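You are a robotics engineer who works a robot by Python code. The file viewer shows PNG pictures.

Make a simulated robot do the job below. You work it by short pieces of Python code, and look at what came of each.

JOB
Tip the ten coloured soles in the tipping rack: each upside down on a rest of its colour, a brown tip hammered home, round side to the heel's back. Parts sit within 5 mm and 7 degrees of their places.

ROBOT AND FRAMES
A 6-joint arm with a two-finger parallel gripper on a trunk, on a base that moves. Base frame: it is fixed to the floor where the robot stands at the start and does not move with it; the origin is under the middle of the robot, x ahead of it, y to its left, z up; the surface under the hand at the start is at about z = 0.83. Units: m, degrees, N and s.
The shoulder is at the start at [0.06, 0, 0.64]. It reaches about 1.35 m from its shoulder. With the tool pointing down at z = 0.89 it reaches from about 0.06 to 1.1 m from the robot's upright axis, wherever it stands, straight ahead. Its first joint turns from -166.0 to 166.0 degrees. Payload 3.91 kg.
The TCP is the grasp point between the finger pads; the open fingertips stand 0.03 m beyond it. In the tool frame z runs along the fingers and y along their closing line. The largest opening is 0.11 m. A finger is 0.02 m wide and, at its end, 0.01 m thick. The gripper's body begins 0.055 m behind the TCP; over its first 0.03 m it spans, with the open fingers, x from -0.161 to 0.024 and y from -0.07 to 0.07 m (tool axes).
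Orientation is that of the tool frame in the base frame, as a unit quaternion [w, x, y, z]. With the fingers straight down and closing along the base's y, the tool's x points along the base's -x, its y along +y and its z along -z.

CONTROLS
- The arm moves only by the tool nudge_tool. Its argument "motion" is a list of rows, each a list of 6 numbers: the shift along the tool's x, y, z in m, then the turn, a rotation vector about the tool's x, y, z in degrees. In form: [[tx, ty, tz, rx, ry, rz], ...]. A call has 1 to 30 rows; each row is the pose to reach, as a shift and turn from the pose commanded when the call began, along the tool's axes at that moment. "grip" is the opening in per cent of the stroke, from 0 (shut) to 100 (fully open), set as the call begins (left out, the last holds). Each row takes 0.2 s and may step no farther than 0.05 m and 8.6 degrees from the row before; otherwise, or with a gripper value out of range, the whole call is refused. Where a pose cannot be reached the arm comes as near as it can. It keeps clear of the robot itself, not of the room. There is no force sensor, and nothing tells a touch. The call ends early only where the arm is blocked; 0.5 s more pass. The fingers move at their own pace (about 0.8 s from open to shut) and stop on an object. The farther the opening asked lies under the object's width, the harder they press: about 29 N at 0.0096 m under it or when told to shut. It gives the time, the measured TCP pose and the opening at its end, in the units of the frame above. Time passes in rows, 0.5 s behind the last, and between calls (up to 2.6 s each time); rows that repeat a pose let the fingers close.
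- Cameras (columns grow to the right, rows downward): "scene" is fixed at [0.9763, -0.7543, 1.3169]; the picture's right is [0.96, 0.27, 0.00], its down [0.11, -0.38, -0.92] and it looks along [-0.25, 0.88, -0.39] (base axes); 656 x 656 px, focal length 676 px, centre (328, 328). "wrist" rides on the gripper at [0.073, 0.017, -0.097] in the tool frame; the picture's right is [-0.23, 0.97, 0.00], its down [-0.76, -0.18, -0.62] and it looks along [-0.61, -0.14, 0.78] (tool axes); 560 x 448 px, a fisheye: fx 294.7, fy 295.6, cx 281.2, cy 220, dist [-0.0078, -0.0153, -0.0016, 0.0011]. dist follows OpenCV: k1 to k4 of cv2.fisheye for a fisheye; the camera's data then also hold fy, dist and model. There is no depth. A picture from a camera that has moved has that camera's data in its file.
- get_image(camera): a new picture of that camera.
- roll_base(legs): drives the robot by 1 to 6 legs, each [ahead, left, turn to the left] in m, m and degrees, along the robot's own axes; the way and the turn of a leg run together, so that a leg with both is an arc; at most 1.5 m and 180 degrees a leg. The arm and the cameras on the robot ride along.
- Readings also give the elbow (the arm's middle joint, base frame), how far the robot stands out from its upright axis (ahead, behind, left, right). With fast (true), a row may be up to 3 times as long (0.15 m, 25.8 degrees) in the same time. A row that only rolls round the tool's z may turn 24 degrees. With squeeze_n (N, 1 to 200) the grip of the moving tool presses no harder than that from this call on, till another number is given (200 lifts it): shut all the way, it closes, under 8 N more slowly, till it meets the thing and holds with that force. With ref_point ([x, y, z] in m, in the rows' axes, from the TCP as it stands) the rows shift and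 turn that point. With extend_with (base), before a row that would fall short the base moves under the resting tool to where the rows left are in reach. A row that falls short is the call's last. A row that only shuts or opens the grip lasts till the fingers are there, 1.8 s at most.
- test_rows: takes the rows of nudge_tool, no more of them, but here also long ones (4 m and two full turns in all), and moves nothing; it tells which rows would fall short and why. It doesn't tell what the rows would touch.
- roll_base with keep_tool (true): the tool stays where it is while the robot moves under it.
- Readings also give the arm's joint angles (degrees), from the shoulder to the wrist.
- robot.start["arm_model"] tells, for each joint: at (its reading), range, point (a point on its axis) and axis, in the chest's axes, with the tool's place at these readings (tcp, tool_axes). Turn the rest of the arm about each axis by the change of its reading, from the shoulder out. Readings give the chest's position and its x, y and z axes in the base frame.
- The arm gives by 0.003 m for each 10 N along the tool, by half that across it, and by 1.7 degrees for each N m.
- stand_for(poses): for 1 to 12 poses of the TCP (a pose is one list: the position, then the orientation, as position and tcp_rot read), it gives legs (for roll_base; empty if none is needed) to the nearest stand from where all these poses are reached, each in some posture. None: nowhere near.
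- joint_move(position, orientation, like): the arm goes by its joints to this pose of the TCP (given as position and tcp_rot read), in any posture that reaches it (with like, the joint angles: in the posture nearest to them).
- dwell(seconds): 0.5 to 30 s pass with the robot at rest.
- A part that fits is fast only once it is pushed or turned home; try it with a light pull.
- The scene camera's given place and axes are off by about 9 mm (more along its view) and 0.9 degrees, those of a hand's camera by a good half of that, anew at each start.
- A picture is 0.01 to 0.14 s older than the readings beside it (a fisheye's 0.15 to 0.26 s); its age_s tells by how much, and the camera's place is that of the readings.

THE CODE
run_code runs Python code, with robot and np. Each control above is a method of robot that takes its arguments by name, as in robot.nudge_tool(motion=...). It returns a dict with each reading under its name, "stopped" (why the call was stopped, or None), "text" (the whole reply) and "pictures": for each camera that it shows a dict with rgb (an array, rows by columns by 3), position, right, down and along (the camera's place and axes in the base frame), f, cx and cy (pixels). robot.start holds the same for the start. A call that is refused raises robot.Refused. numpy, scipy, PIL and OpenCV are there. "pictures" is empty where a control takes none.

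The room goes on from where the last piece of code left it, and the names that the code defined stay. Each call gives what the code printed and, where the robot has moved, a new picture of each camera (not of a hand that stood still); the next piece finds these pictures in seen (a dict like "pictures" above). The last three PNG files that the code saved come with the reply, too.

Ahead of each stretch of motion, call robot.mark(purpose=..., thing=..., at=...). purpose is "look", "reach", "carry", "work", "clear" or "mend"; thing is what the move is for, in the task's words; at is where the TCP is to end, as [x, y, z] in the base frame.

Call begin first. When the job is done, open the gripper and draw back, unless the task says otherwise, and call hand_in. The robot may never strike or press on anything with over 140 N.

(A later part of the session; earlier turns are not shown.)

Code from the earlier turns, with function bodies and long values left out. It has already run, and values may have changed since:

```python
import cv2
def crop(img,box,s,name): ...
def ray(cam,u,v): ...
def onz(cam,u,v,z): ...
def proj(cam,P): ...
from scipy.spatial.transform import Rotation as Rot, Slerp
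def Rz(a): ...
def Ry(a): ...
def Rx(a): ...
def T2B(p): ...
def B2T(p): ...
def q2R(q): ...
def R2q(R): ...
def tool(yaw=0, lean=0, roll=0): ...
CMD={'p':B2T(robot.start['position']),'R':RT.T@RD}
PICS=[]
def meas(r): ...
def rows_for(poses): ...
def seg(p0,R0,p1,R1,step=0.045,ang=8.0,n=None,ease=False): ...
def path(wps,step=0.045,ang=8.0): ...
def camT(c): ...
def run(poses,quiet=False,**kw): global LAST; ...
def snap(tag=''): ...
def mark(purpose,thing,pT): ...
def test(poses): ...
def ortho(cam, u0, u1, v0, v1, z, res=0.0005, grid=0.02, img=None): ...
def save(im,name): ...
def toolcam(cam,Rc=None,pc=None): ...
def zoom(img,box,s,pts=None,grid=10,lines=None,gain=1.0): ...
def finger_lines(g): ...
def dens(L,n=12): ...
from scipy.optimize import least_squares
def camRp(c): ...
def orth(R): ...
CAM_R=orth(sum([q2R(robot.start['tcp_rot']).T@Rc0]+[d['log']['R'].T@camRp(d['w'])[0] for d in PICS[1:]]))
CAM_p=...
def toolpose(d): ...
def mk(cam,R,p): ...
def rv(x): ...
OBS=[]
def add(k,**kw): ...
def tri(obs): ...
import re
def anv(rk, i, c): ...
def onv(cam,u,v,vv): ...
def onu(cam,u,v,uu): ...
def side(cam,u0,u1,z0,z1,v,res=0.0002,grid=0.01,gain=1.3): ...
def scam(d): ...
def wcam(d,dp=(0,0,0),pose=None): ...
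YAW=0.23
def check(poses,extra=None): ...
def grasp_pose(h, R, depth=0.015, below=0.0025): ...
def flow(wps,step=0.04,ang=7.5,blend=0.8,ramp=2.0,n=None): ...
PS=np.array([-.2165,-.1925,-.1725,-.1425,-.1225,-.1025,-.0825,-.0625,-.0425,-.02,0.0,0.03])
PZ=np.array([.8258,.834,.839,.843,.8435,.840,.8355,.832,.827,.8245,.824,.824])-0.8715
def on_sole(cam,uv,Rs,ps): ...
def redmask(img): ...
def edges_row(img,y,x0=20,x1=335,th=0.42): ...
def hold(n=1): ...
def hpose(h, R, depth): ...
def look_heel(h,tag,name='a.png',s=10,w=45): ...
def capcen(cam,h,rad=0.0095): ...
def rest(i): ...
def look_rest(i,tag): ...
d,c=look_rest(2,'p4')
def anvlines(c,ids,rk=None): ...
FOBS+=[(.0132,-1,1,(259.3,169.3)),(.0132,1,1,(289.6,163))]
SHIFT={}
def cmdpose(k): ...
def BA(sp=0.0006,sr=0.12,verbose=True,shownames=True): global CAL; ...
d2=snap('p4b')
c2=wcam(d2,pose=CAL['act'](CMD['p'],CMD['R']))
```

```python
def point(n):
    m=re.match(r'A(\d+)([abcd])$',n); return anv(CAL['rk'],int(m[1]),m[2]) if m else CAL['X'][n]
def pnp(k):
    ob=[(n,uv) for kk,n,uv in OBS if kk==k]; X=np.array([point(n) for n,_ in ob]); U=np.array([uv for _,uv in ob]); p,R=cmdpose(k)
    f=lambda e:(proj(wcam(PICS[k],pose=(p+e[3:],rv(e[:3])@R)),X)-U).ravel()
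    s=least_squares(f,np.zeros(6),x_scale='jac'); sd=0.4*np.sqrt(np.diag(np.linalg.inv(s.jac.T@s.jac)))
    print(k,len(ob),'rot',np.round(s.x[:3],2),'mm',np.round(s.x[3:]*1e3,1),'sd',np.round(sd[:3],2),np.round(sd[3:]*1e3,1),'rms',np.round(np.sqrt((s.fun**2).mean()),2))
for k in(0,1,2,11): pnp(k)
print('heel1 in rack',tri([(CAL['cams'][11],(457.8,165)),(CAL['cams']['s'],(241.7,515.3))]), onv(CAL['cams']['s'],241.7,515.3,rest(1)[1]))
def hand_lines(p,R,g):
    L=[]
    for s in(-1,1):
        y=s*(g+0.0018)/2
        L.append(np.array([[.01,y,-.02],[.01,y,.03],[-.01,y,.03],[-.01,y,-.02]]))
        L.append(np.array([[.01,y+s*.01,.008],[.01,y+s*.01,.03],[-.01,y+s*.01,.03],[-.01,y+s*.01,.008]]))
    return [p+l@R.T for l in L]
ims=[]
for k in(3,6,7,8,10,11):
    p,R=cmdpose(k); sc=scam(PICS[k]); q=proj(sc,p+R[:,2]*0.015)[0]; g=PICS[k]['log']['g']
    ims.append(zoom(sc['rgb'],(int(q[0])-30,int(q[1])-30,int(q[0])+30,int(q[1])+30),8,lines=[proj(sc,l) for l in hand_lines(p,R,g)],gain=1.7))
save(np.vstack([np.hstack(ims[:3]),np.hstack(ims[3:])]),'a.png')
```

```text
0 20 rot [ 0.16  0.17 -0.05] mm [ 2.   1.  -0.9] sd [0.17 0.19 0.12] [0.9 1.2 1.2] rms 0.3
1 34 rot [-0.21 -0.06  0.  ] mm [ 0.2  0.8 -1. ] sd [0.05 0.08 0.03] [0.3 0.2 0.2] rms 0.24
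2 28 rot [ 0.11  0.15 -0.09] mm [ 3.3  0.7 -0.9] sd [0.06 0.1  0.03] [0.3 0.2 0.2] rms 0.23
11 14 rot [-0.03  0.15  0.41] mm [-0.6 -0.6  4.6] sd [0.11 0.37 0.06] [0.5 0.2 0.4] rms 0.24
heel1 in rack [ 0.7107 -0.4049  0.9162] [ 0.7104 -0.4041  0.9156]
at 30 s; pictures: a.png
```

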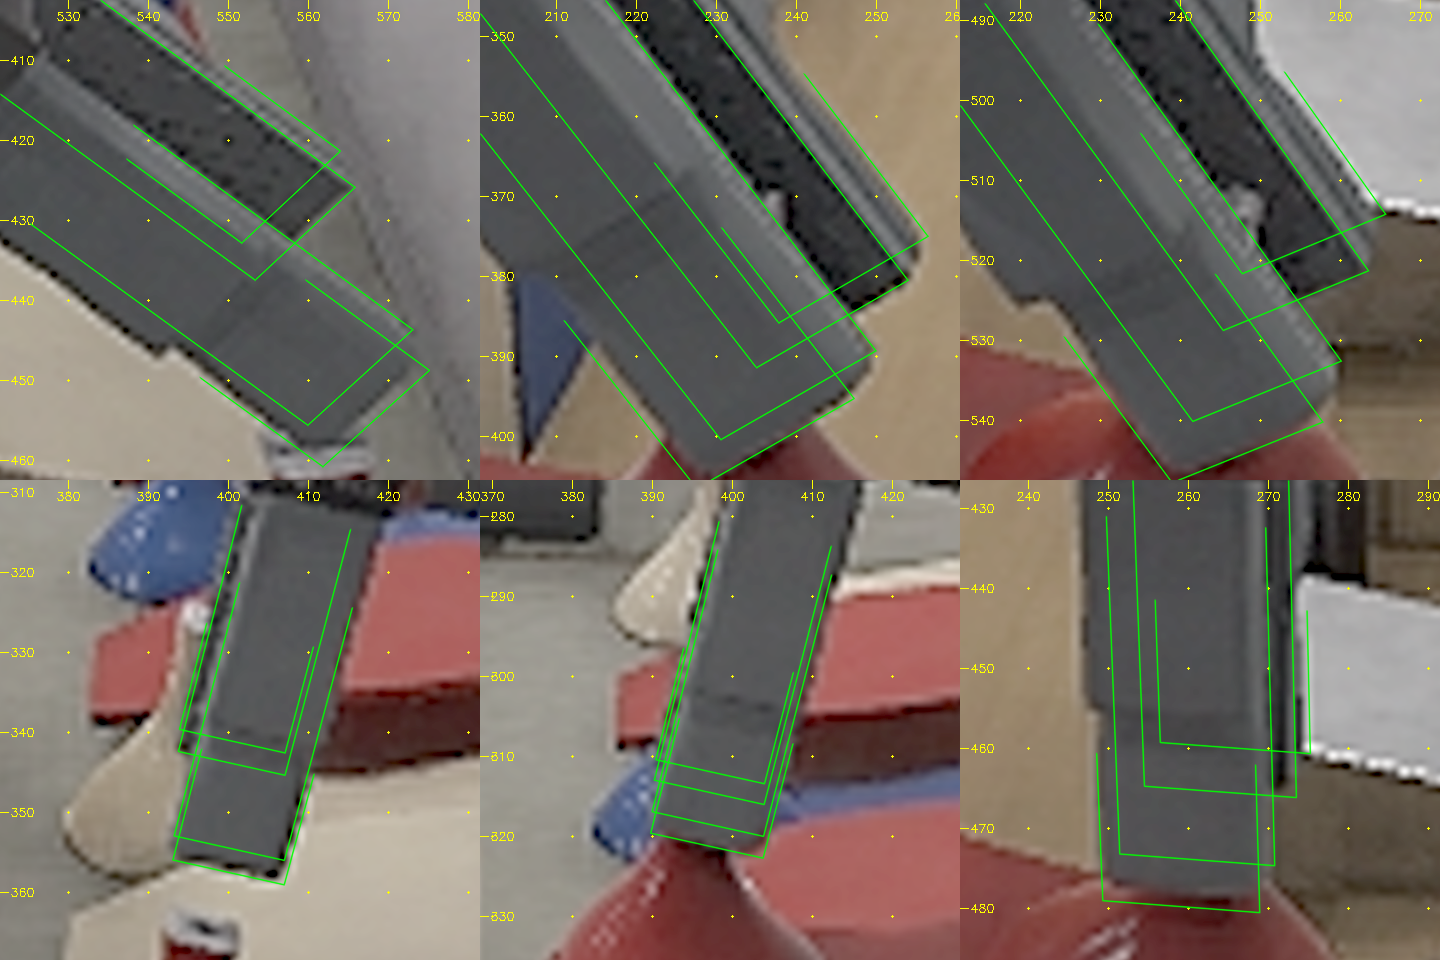

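```python
S=CAL['cams']['s']
save(np.hstack([zoom(PICS[0]['s']['rgb'],(360,455,400,500),14,gain=1.5,grid=5),zoom(d['s']['rgb'],(35,415,80,460),14,gain=1.5,grid=5)[:630],]),'a.png')
save(zoom(d['s']['rgb'],(75,450,135,490),20,gain=2.2,grid=5),'b.png')
a=onv(S,371,467,-0.2108+0.022); b=onv(S,370,488.5,-0.2108-0.022); print(a,b,np.linalg.norm((a+b)/2-CAL['X']['h1']))
for nm,n_,f_,h in(('s1',(-0.5,511),(23,483.5),np.array([0.7107,-0.4049,0.9162])),('s2',(46.3,448.5),(65.5,426),np.array([0.7102,-0.3140,0.918]))):
    for dl in(-0.01,-0.005,0,0.005,0.01):
        a=onv(S,*n_,h[1]+dl-0.022); b=onv(S,*f_,h[1]+dl+0.022); print(nm,dl,a,b,np.round(np.linalg.norm((a+b)/2-h),4))
```

```text
[ 0.8164 -0.1888  0.8273] [ 0.8177 -0.2328  0.8279] 0.2195888502396789
s1 -0.01 [ 0.502  -0.4369  0.9275] [ 0.4987 -0.3929  0.9245] 0.2108
s1 -0.005 [ 0.4982 -0.4319  0.9232] [ 0.4952 -0.3879  0.9206] 0.2141
s1 0 [ 0.4943 -0.4269  0.919 ] [ 0.4917 -0.3829  0.9167] 0.2177
s1 0.005 [ 0.4905 -0.4219  0.9147] [ 0.4882 -0.3779  0.9128] 0.2214
s1 0.01 [ 0.4867 -0.4169  0.9105] [ 0.4847 -0.3729  0.9089] 0.2253
s2 -0.01 [ 0.4988 -0.346   0.9327] [ 0.4971 -0.302   0.932 ] 0.213
s2 -0.005 [ 0.4955 -0.341   0.9292] [ 0.4941 -0.297   0.9288] 0.2157
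s2 0 [ 0.4923 -0.336   0.9257] [ 0.4911 -0.292   0.9255] 0.2186
s2 0.005 [ 0.4891 -0.331   0.9222] [ 0.4882 -0.287   0.9223] 0.2217
s2 0.01 [ 0.4859 -0.326   0.9188] [ 0.4852 -0.282   0.9191] 0.2249
at 30 s; pictures: a.png, b.png
```

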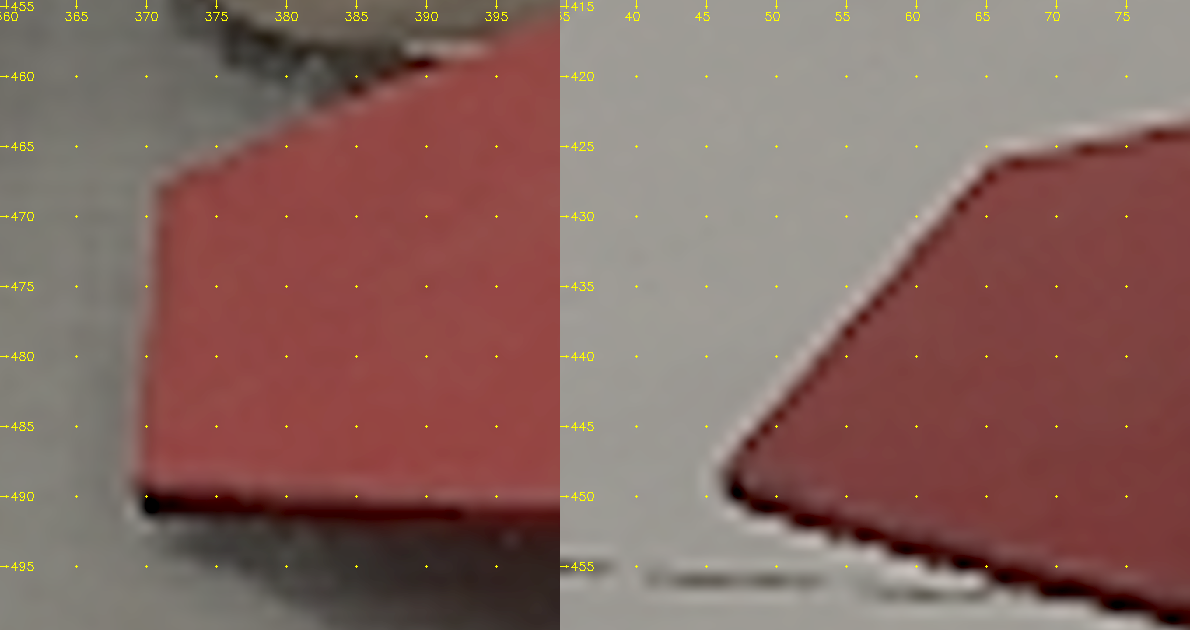

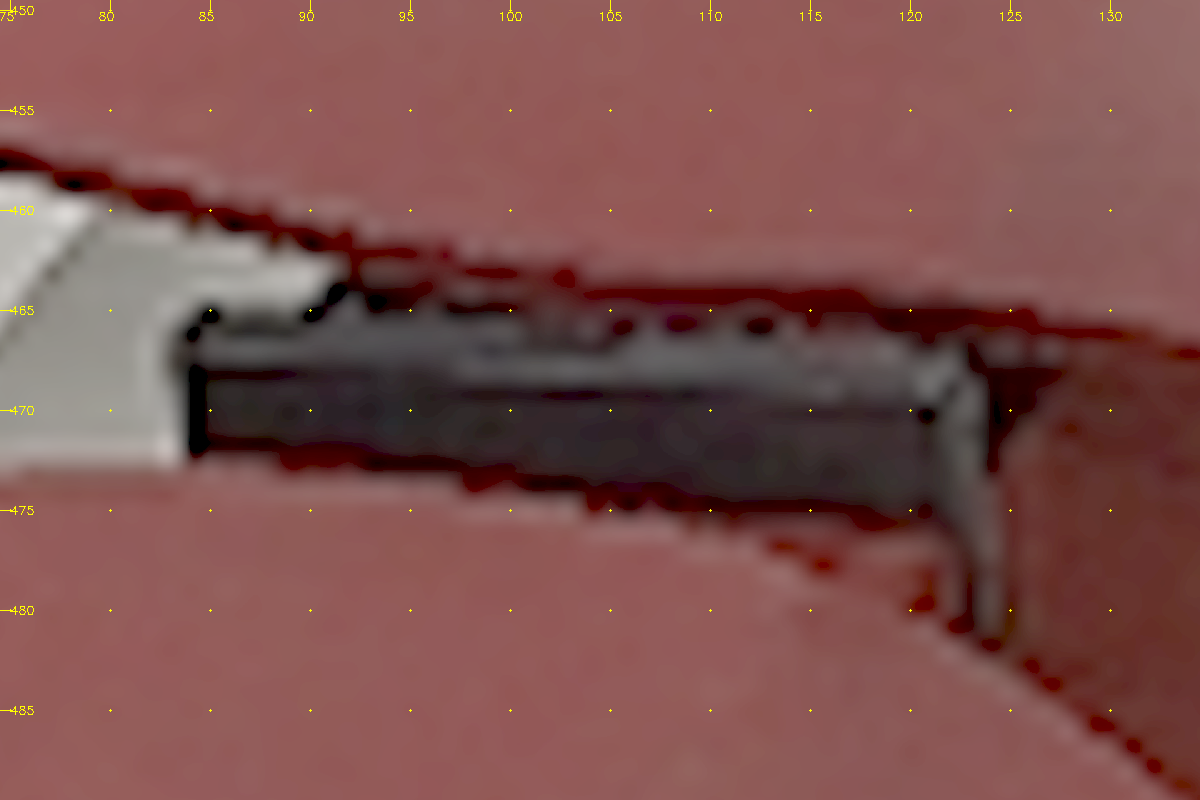

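```python
Rp=tool(YAW-180-0.3,-0.7); pp=hpose(rest(2)+[0.0012,0.0003,-0.003],Rp,0.014)
mark('carry','red sole',pp)
r=run(path([(pp,Rp,dict(n=2))]))
d,c=look_rest(2,'p4c')
c=wcam(d,pose=CAL['act'](CMD['p'],CMD['R']))
save(zoom(c['rgb'],(0,100,340,260),4.5,lines=anvlines(c,[2,3,4,5,6]),gain=1.0),'a.png')
save(np.hstack([zoom(PICS[11]['w']['rgb'],(220,100,340,220),6,gain=1.3),zoom(c['rgb'],(220,100,340,220),6,gain=1.3)]),'c.png')
```

```text
t 30.6 n 2 p [ 0.711  -0.3127  0.9298] err mm [-0.7 -0.9  1.3] rot [-0.3  -0.19 -0.11] g 0.0132 j [15.6, 12.0, 0.0, 90.4, 0.0, 76.6, 155.1] STOP None
at 31 s; pictures: scene, wrist, b.png, a.png, c.png
```

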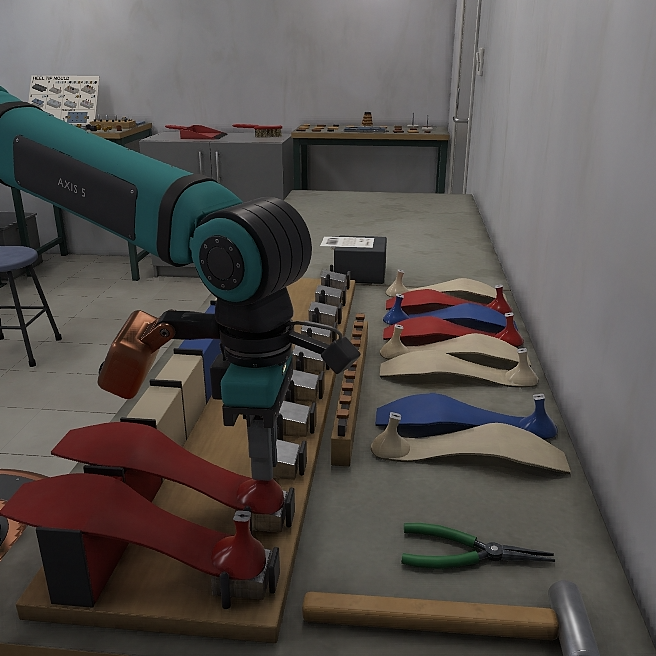

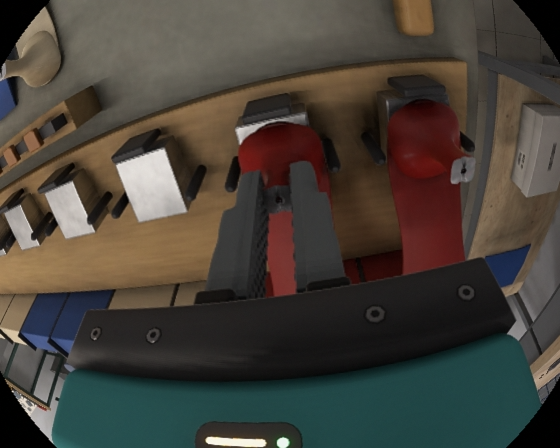

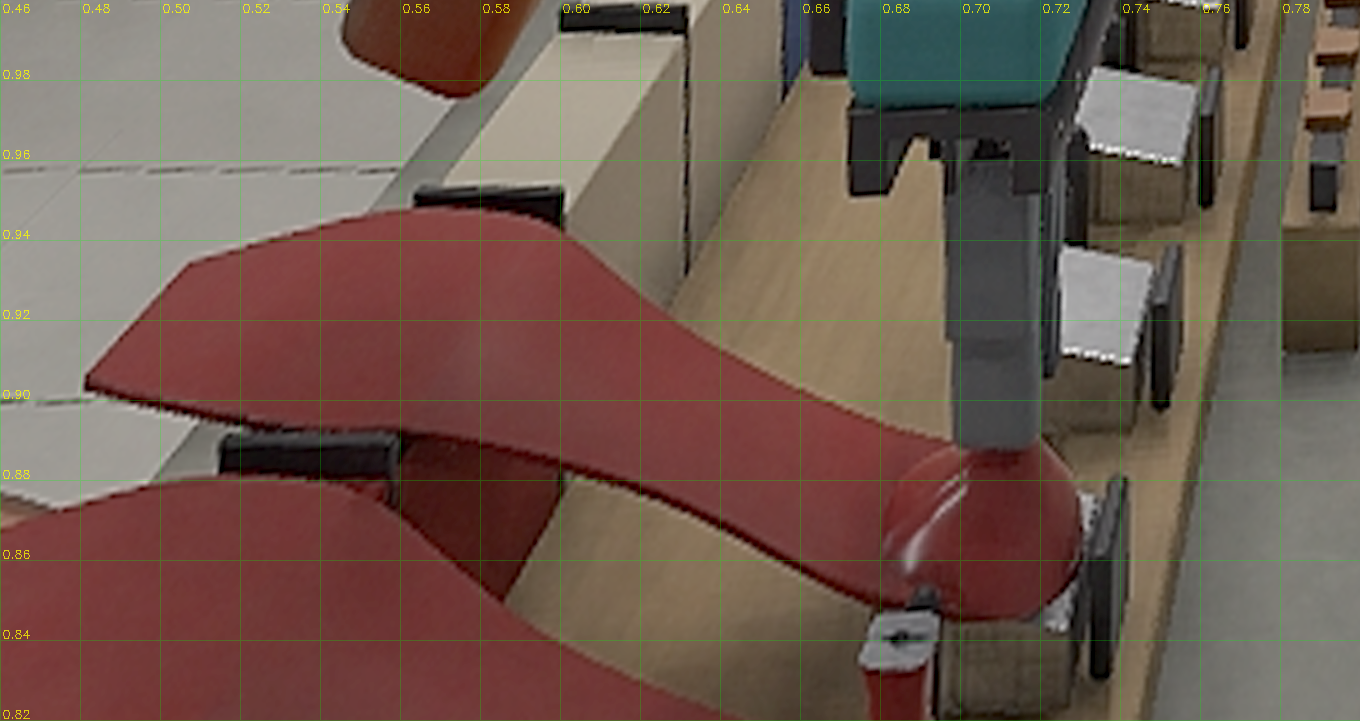

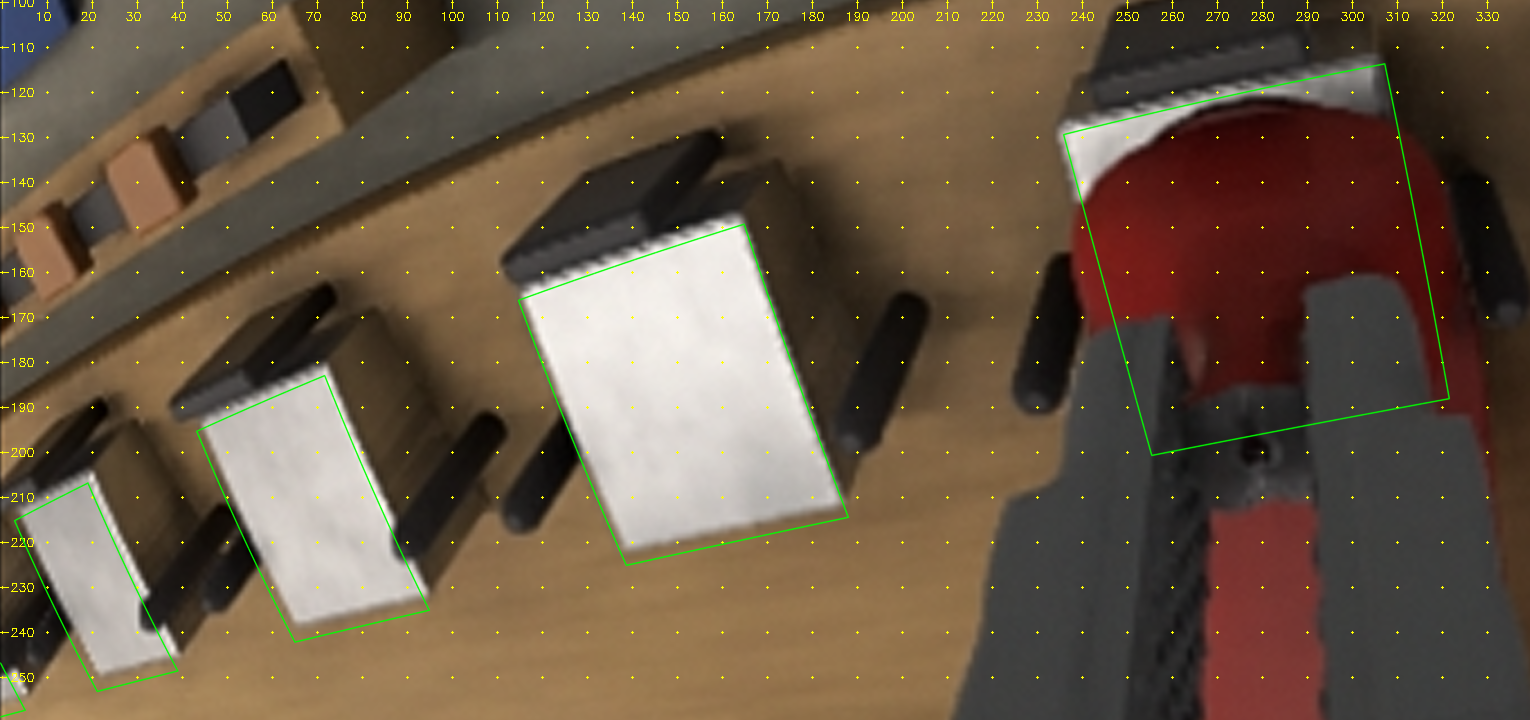

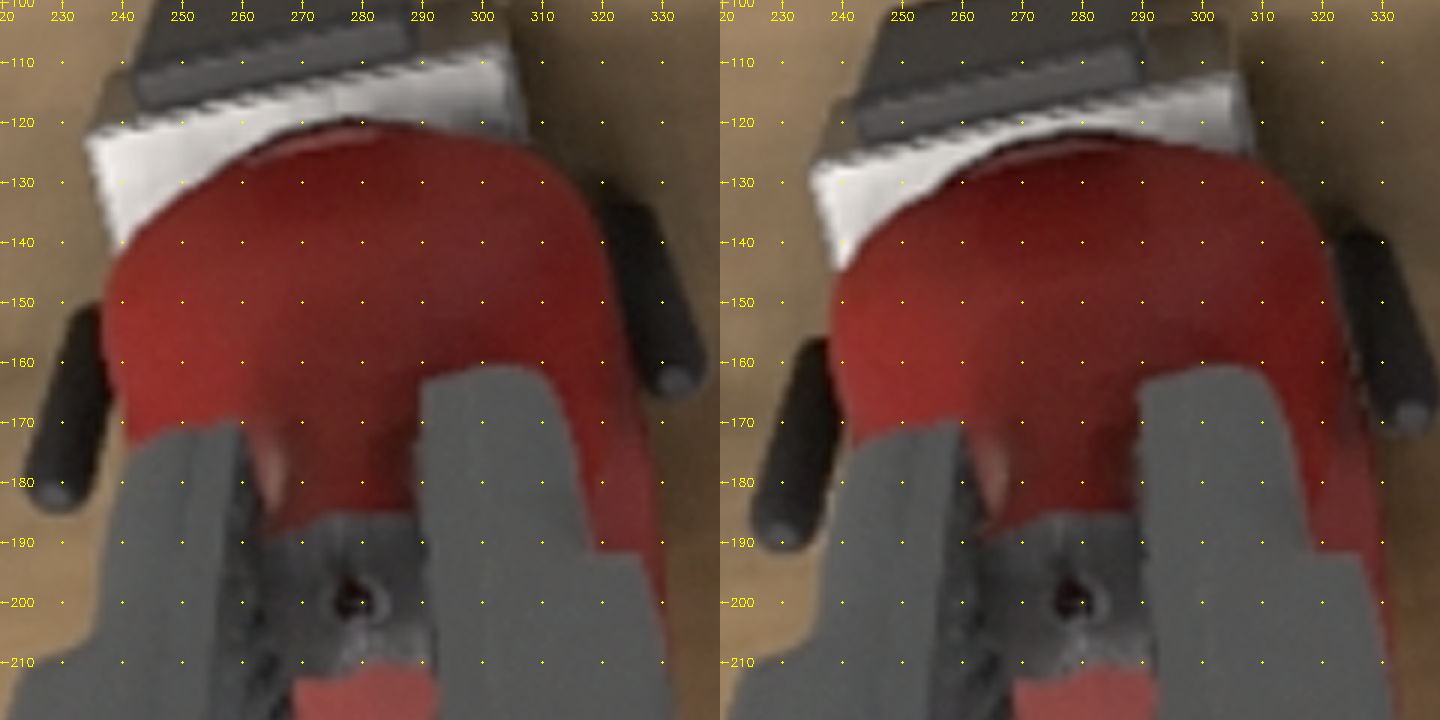

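```python
save(zoom(c['rgb'],(240,190,480,310),6.5,gain=1.6),'a.png')
save(zoom(d['s']['rgb'],(30,405,200,505),9,gain=1.8),'b.png')
c11=wcam(PICS[11],pose=CAL['TT'][11])
zs=lambda U,V: np.interp(U,0.7107+PS*np.cos(np.radians(10.5))+PZ*np.sin(np.radians(10.5)),0.916-PS*np.sin(np.radians(10.5))+PZ*np.cos(np.radians(10.5)))
save(ortho(c11,0.52,0.76,-0.47,-0.22,zs,0.0002,0.01),'c.png')
```

```text
at 31 s; pictures: a.png, b.png, c.png
```

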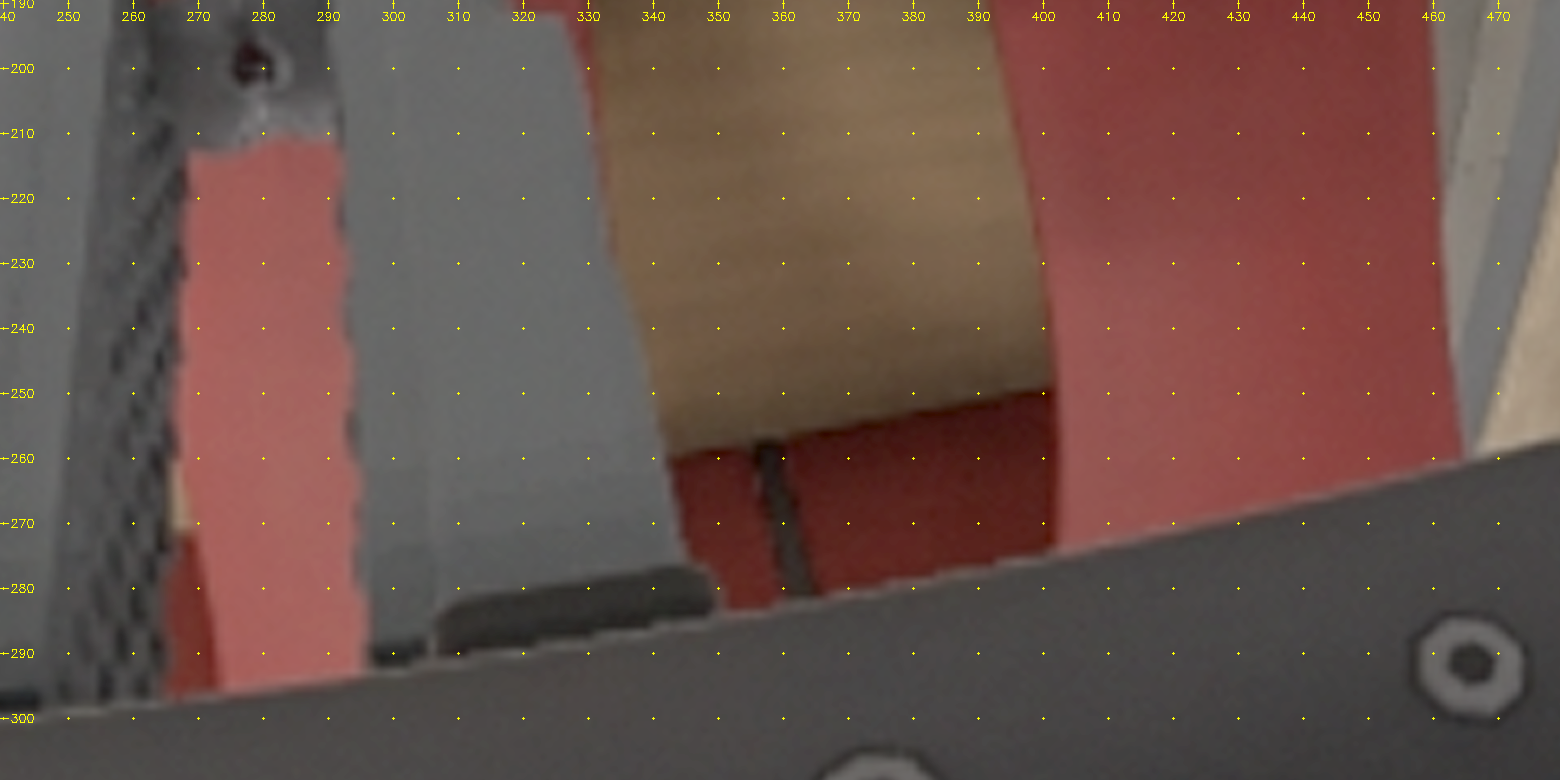

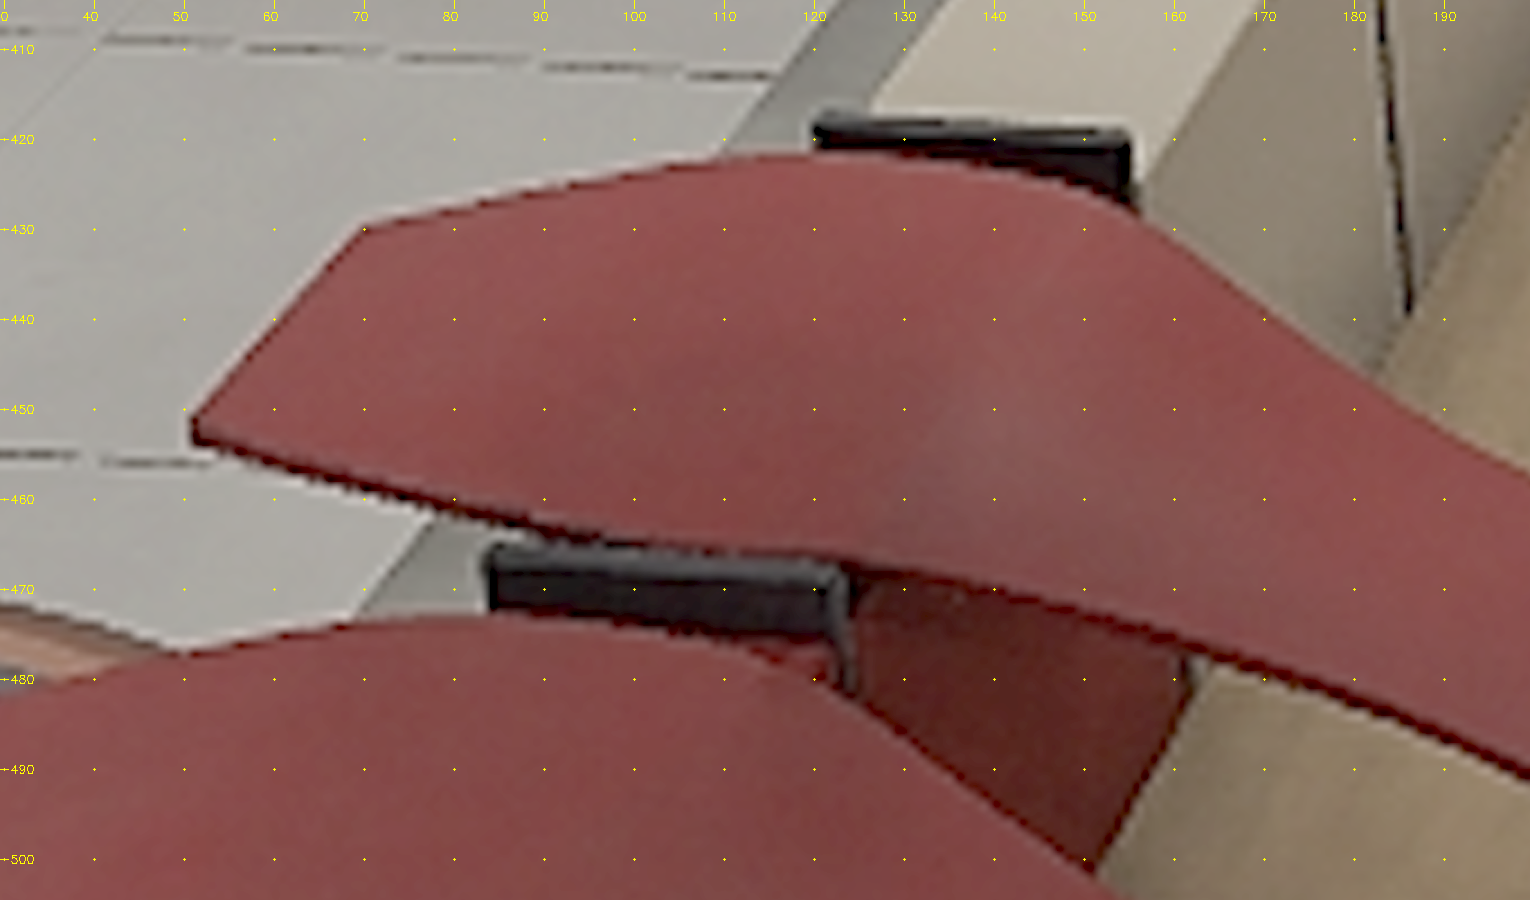

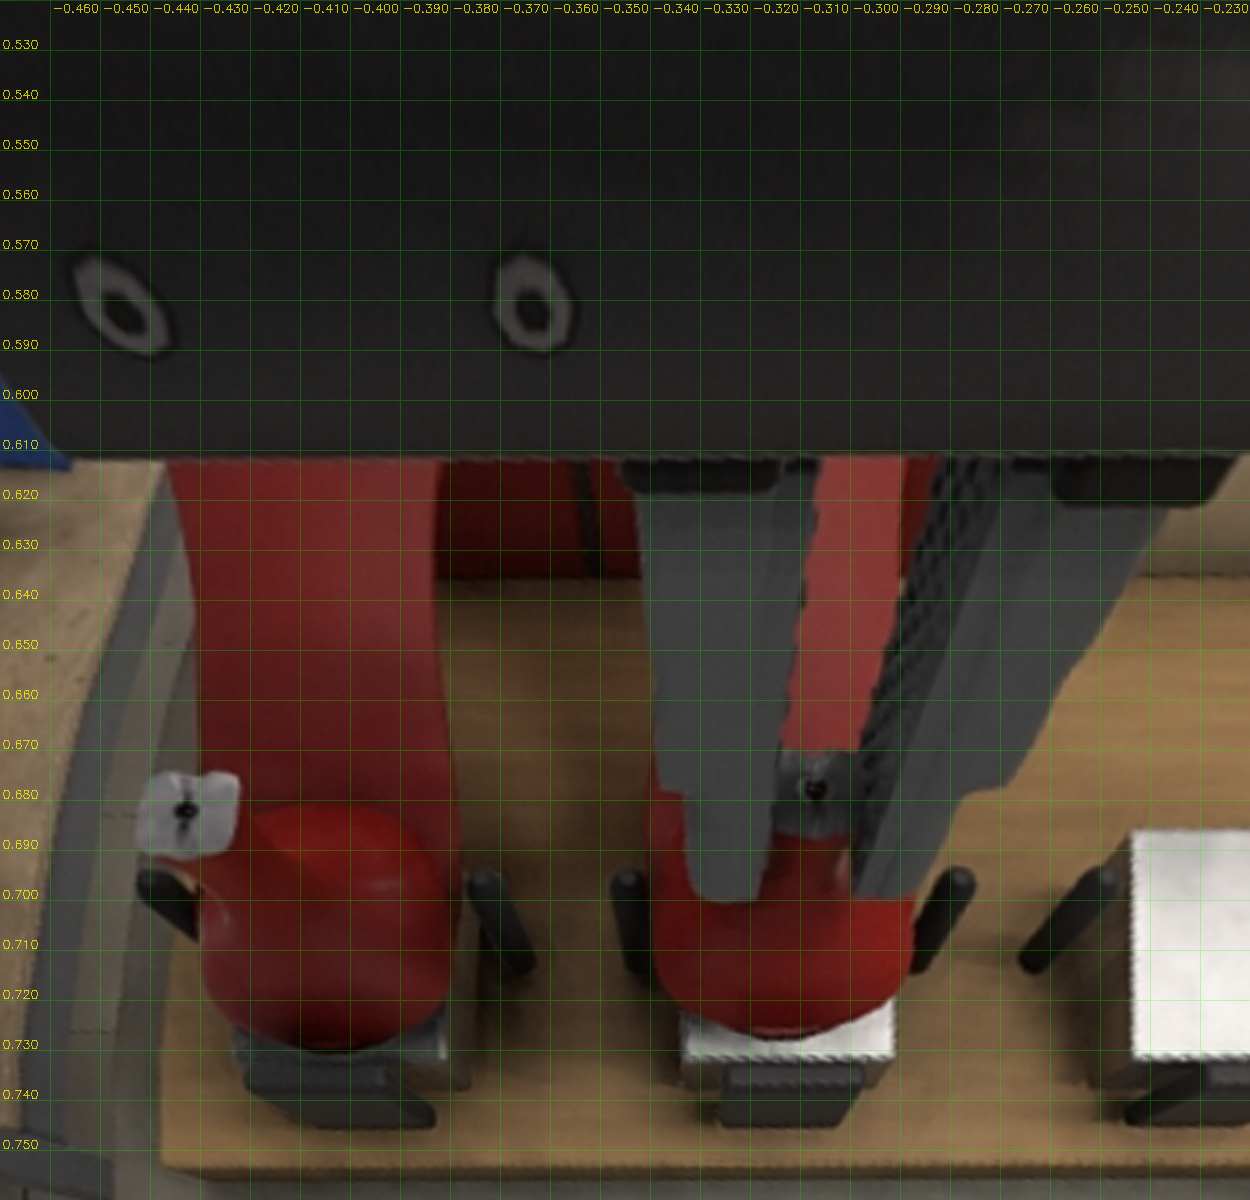

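```python
H={i:CAL['X']['h%d'%i].copy() for i in range(1,11)}
def sole_ortho(cam,h,sg,res=0.0003,tilt=0,yaw=0.23):
    # rows: from behind the heel to the toe; sg=+1 heel at the far side
    ss=np.arange(0.04,-0.235,-res); ws=np.arange(-0.06,0.06,res); Sx,Wy=np.meshgrid(ss,ws,indexing='ij')
    Rs=Rz(yaw+(0 if sg>0 else 180))@Ry(tilt)
    Q=np.stack([Sx.ravel(),Wy.ravel(),np.interp(Sx.ravel(),PS,PZ)],1)@Rs.T+h
    px=proj(cam,Q).reshape(Sx.shape+(2,)).astype(np.float32); im=cv2.remap(cam['rgb'],px[...,0],px[...,1],cv2.INTER_CUBIC); ov=im.copy()
    for w in np.arange(-0.05,0.051,0.01): x=int(round((w+0.06)/res)); cv2.line(ov,(x,0),(x,im.shape[0]),(0,255,0) if abs(w)>1e-6 else (255,255,0),1)
    for s_ in np.arange(0,-0.23,-0.05): y=int(round((0.04-s_)/res)); cv2.line(ov,(0,y),(im.shape[1],y),(0,255,0),1)
    return cv2.addWeighted(im,0.7,ov,0.3,0)
C=CAL['cams']
save(np.hstack([sole_ortho(C[2],H[4],-1),sole_ortho(C[1],H[6],-1),sole_ortho(C[1],H[7],1),sole_ortho(C[2],H[3],1)]),'a.png')
save(np.hstack([sole_ortho(C[2],H[1],1),sole_ortho(C[10],H[2],-1),sole_ortho(C[10],H[5],1),sole_ortho(C[1],H[10],-1)]),'b.png')
Sc=dict(C['s'])
save(np.hstack([sole_ortho(Sc,H[1],1),sole_ortho(scam(d),np.array([0.7107,-0.4049,0.9162]),1,tilt=10.5),sole_ortho(scam(d),np.array([0.7125,-0.3135,0.9162]),1,tilt=10.5),sole_ortho(C[1],H[9],1)]),'c.png')
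```

```text
at 31 s; pictures: a.png, b.png, c.png
```

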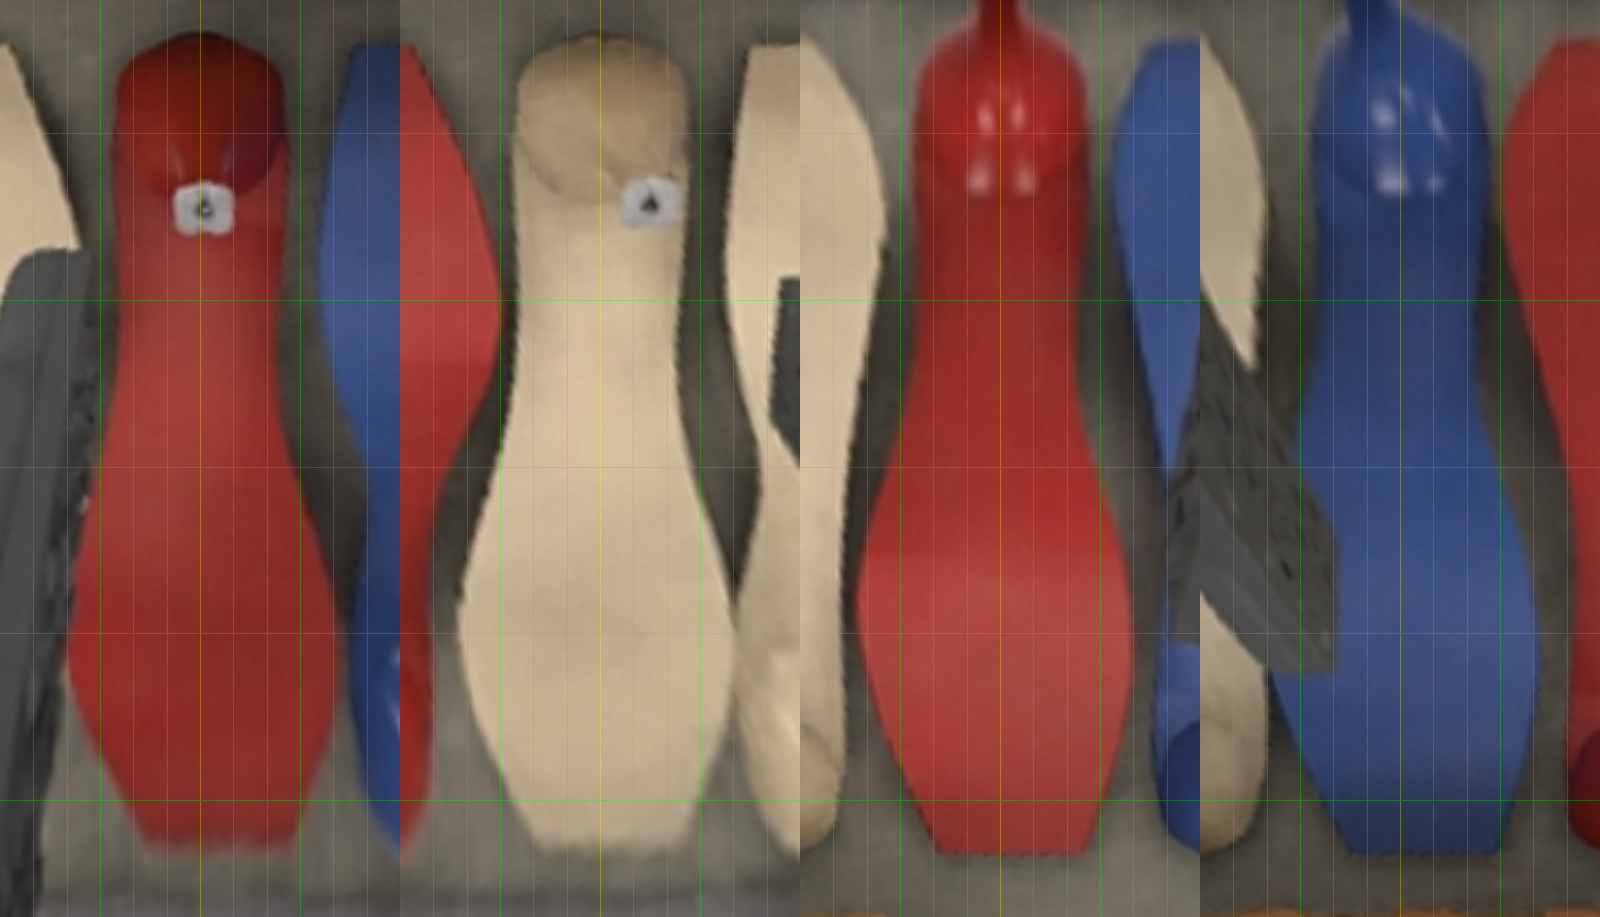

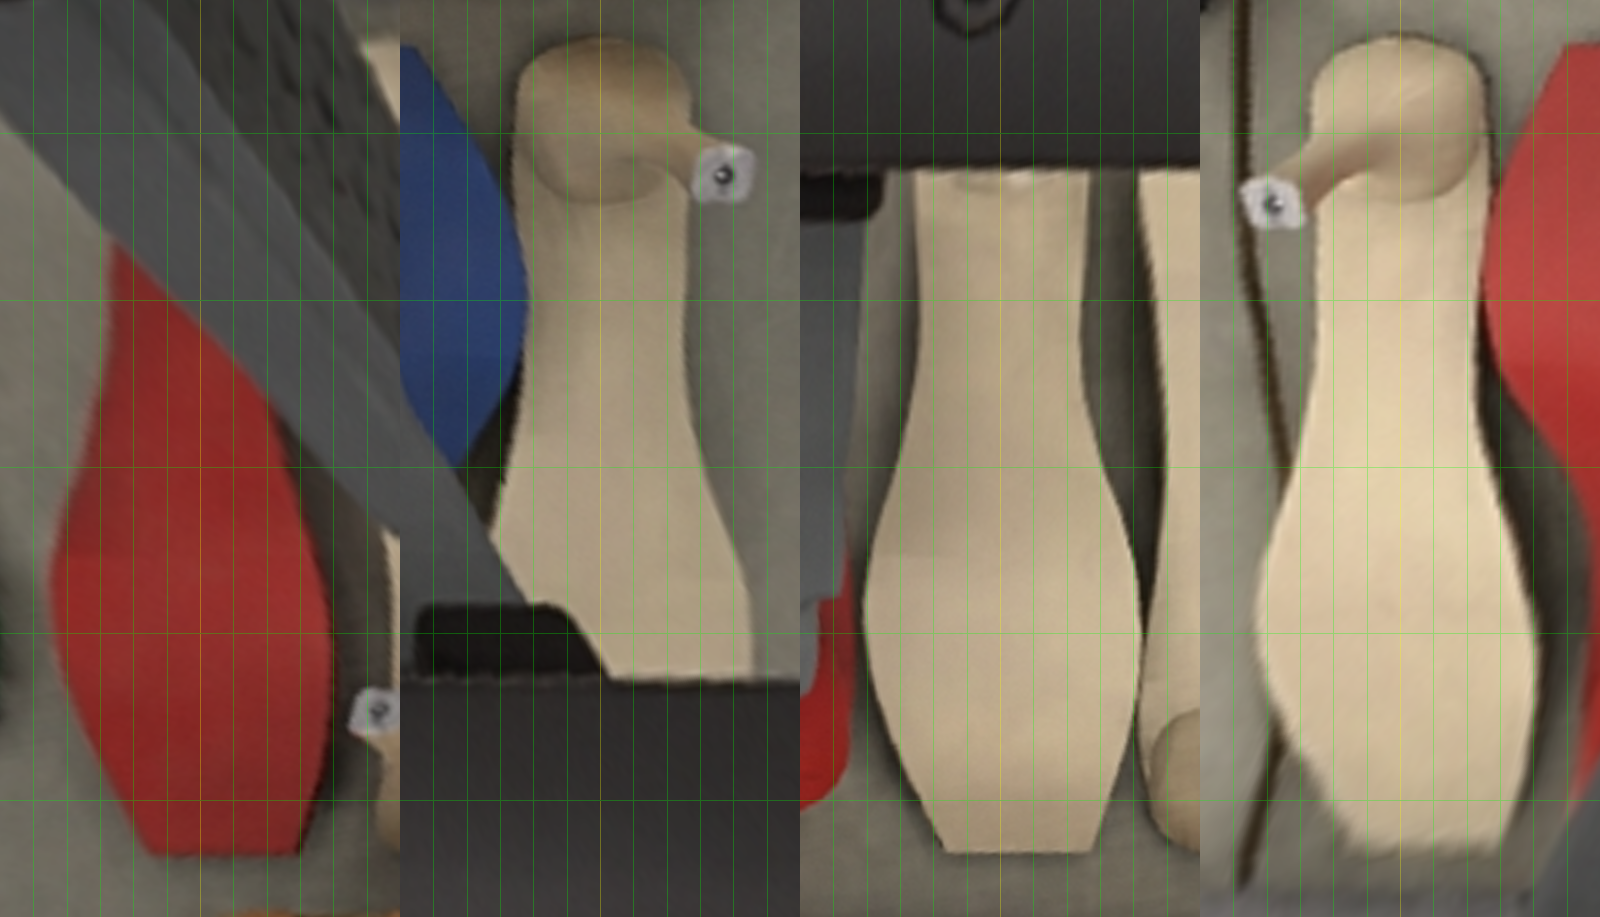

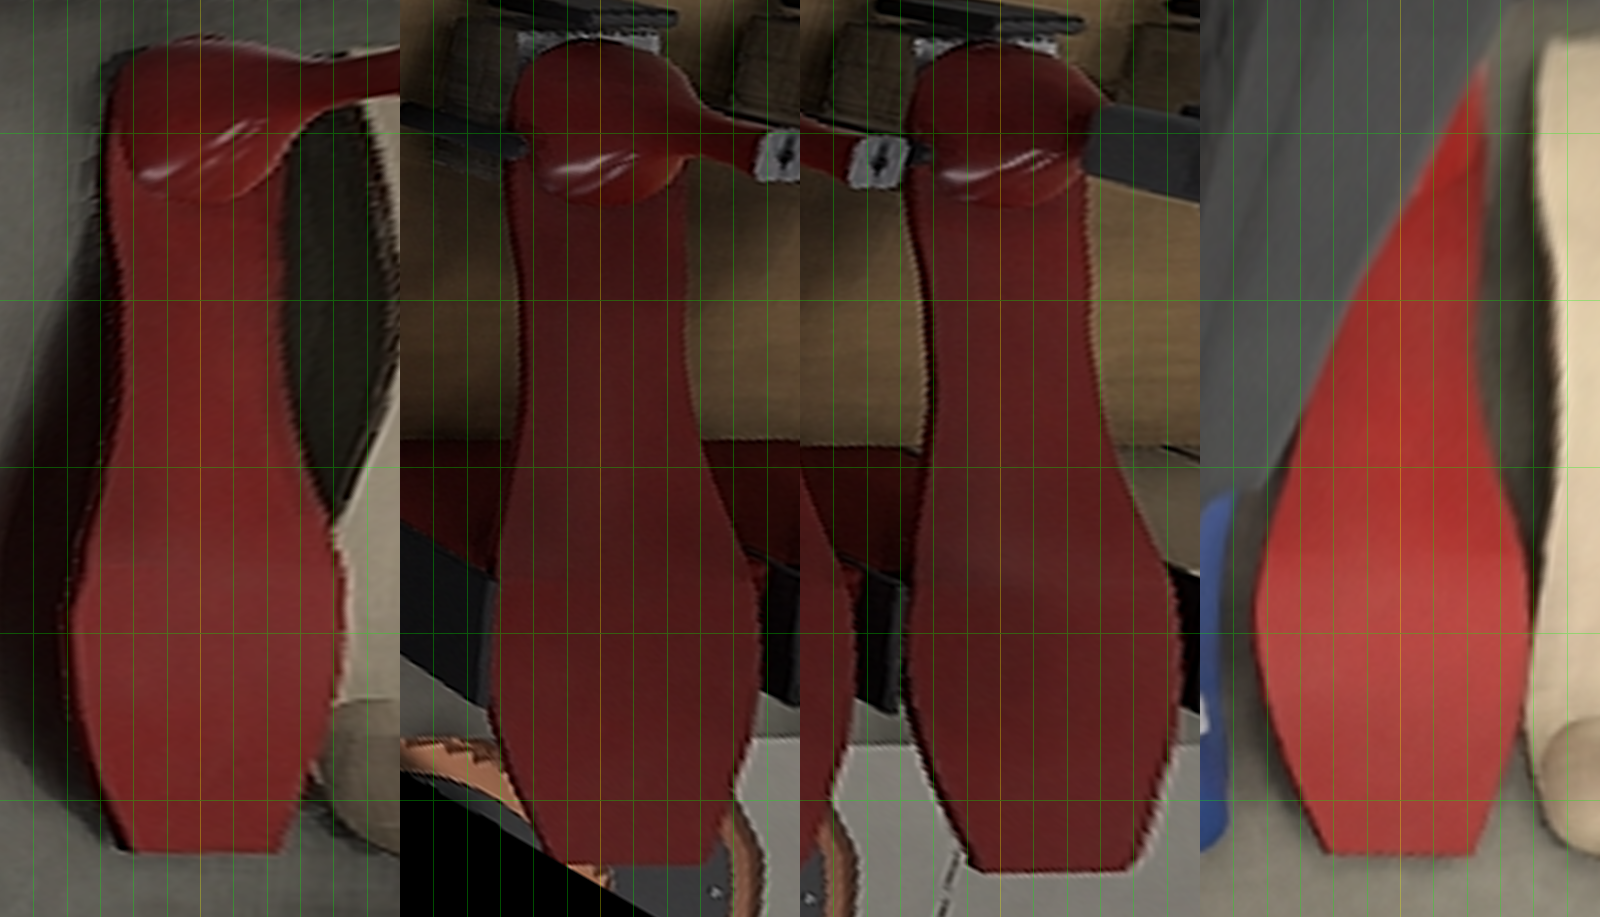

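```python
mark('clear','red sole',CMD['p']+[0,0,0.05])
r=run(hold(1),grip=32)
Rg=tool(YAW-180,11); pg=hpose(H[2],Rg,0.014); pre=pg-Rg[:,2]*0.04
poses=flow([(CMD['p']+[0,0,0.05],None),((0.83,-0.17,0.97),tool(YAW-180,8)),(pre,Rg)],step=0.045)
check(poses); t=test(poses+[(pg,Rg)])
save(zoom(snap('rel4')['s']['rgb'],(30,405,300,535),6,gain=1.8),'b.png')
```

```text
t 32.1 n 1 p [ 0.7123 -0.3112  0.9275] err mm [ 0.5  0.6 -1. ] rot [ 0.16 -0.12  0.01] g 0.035 j [15.6, 12.0, 0.0, 90.5, 0.5, 76.7, 155.0] STOP None
rows 9 hand max u 0.971  min z 0.971
every row is in reach
at 32 s; pictures: scene, wrist, b.png
```

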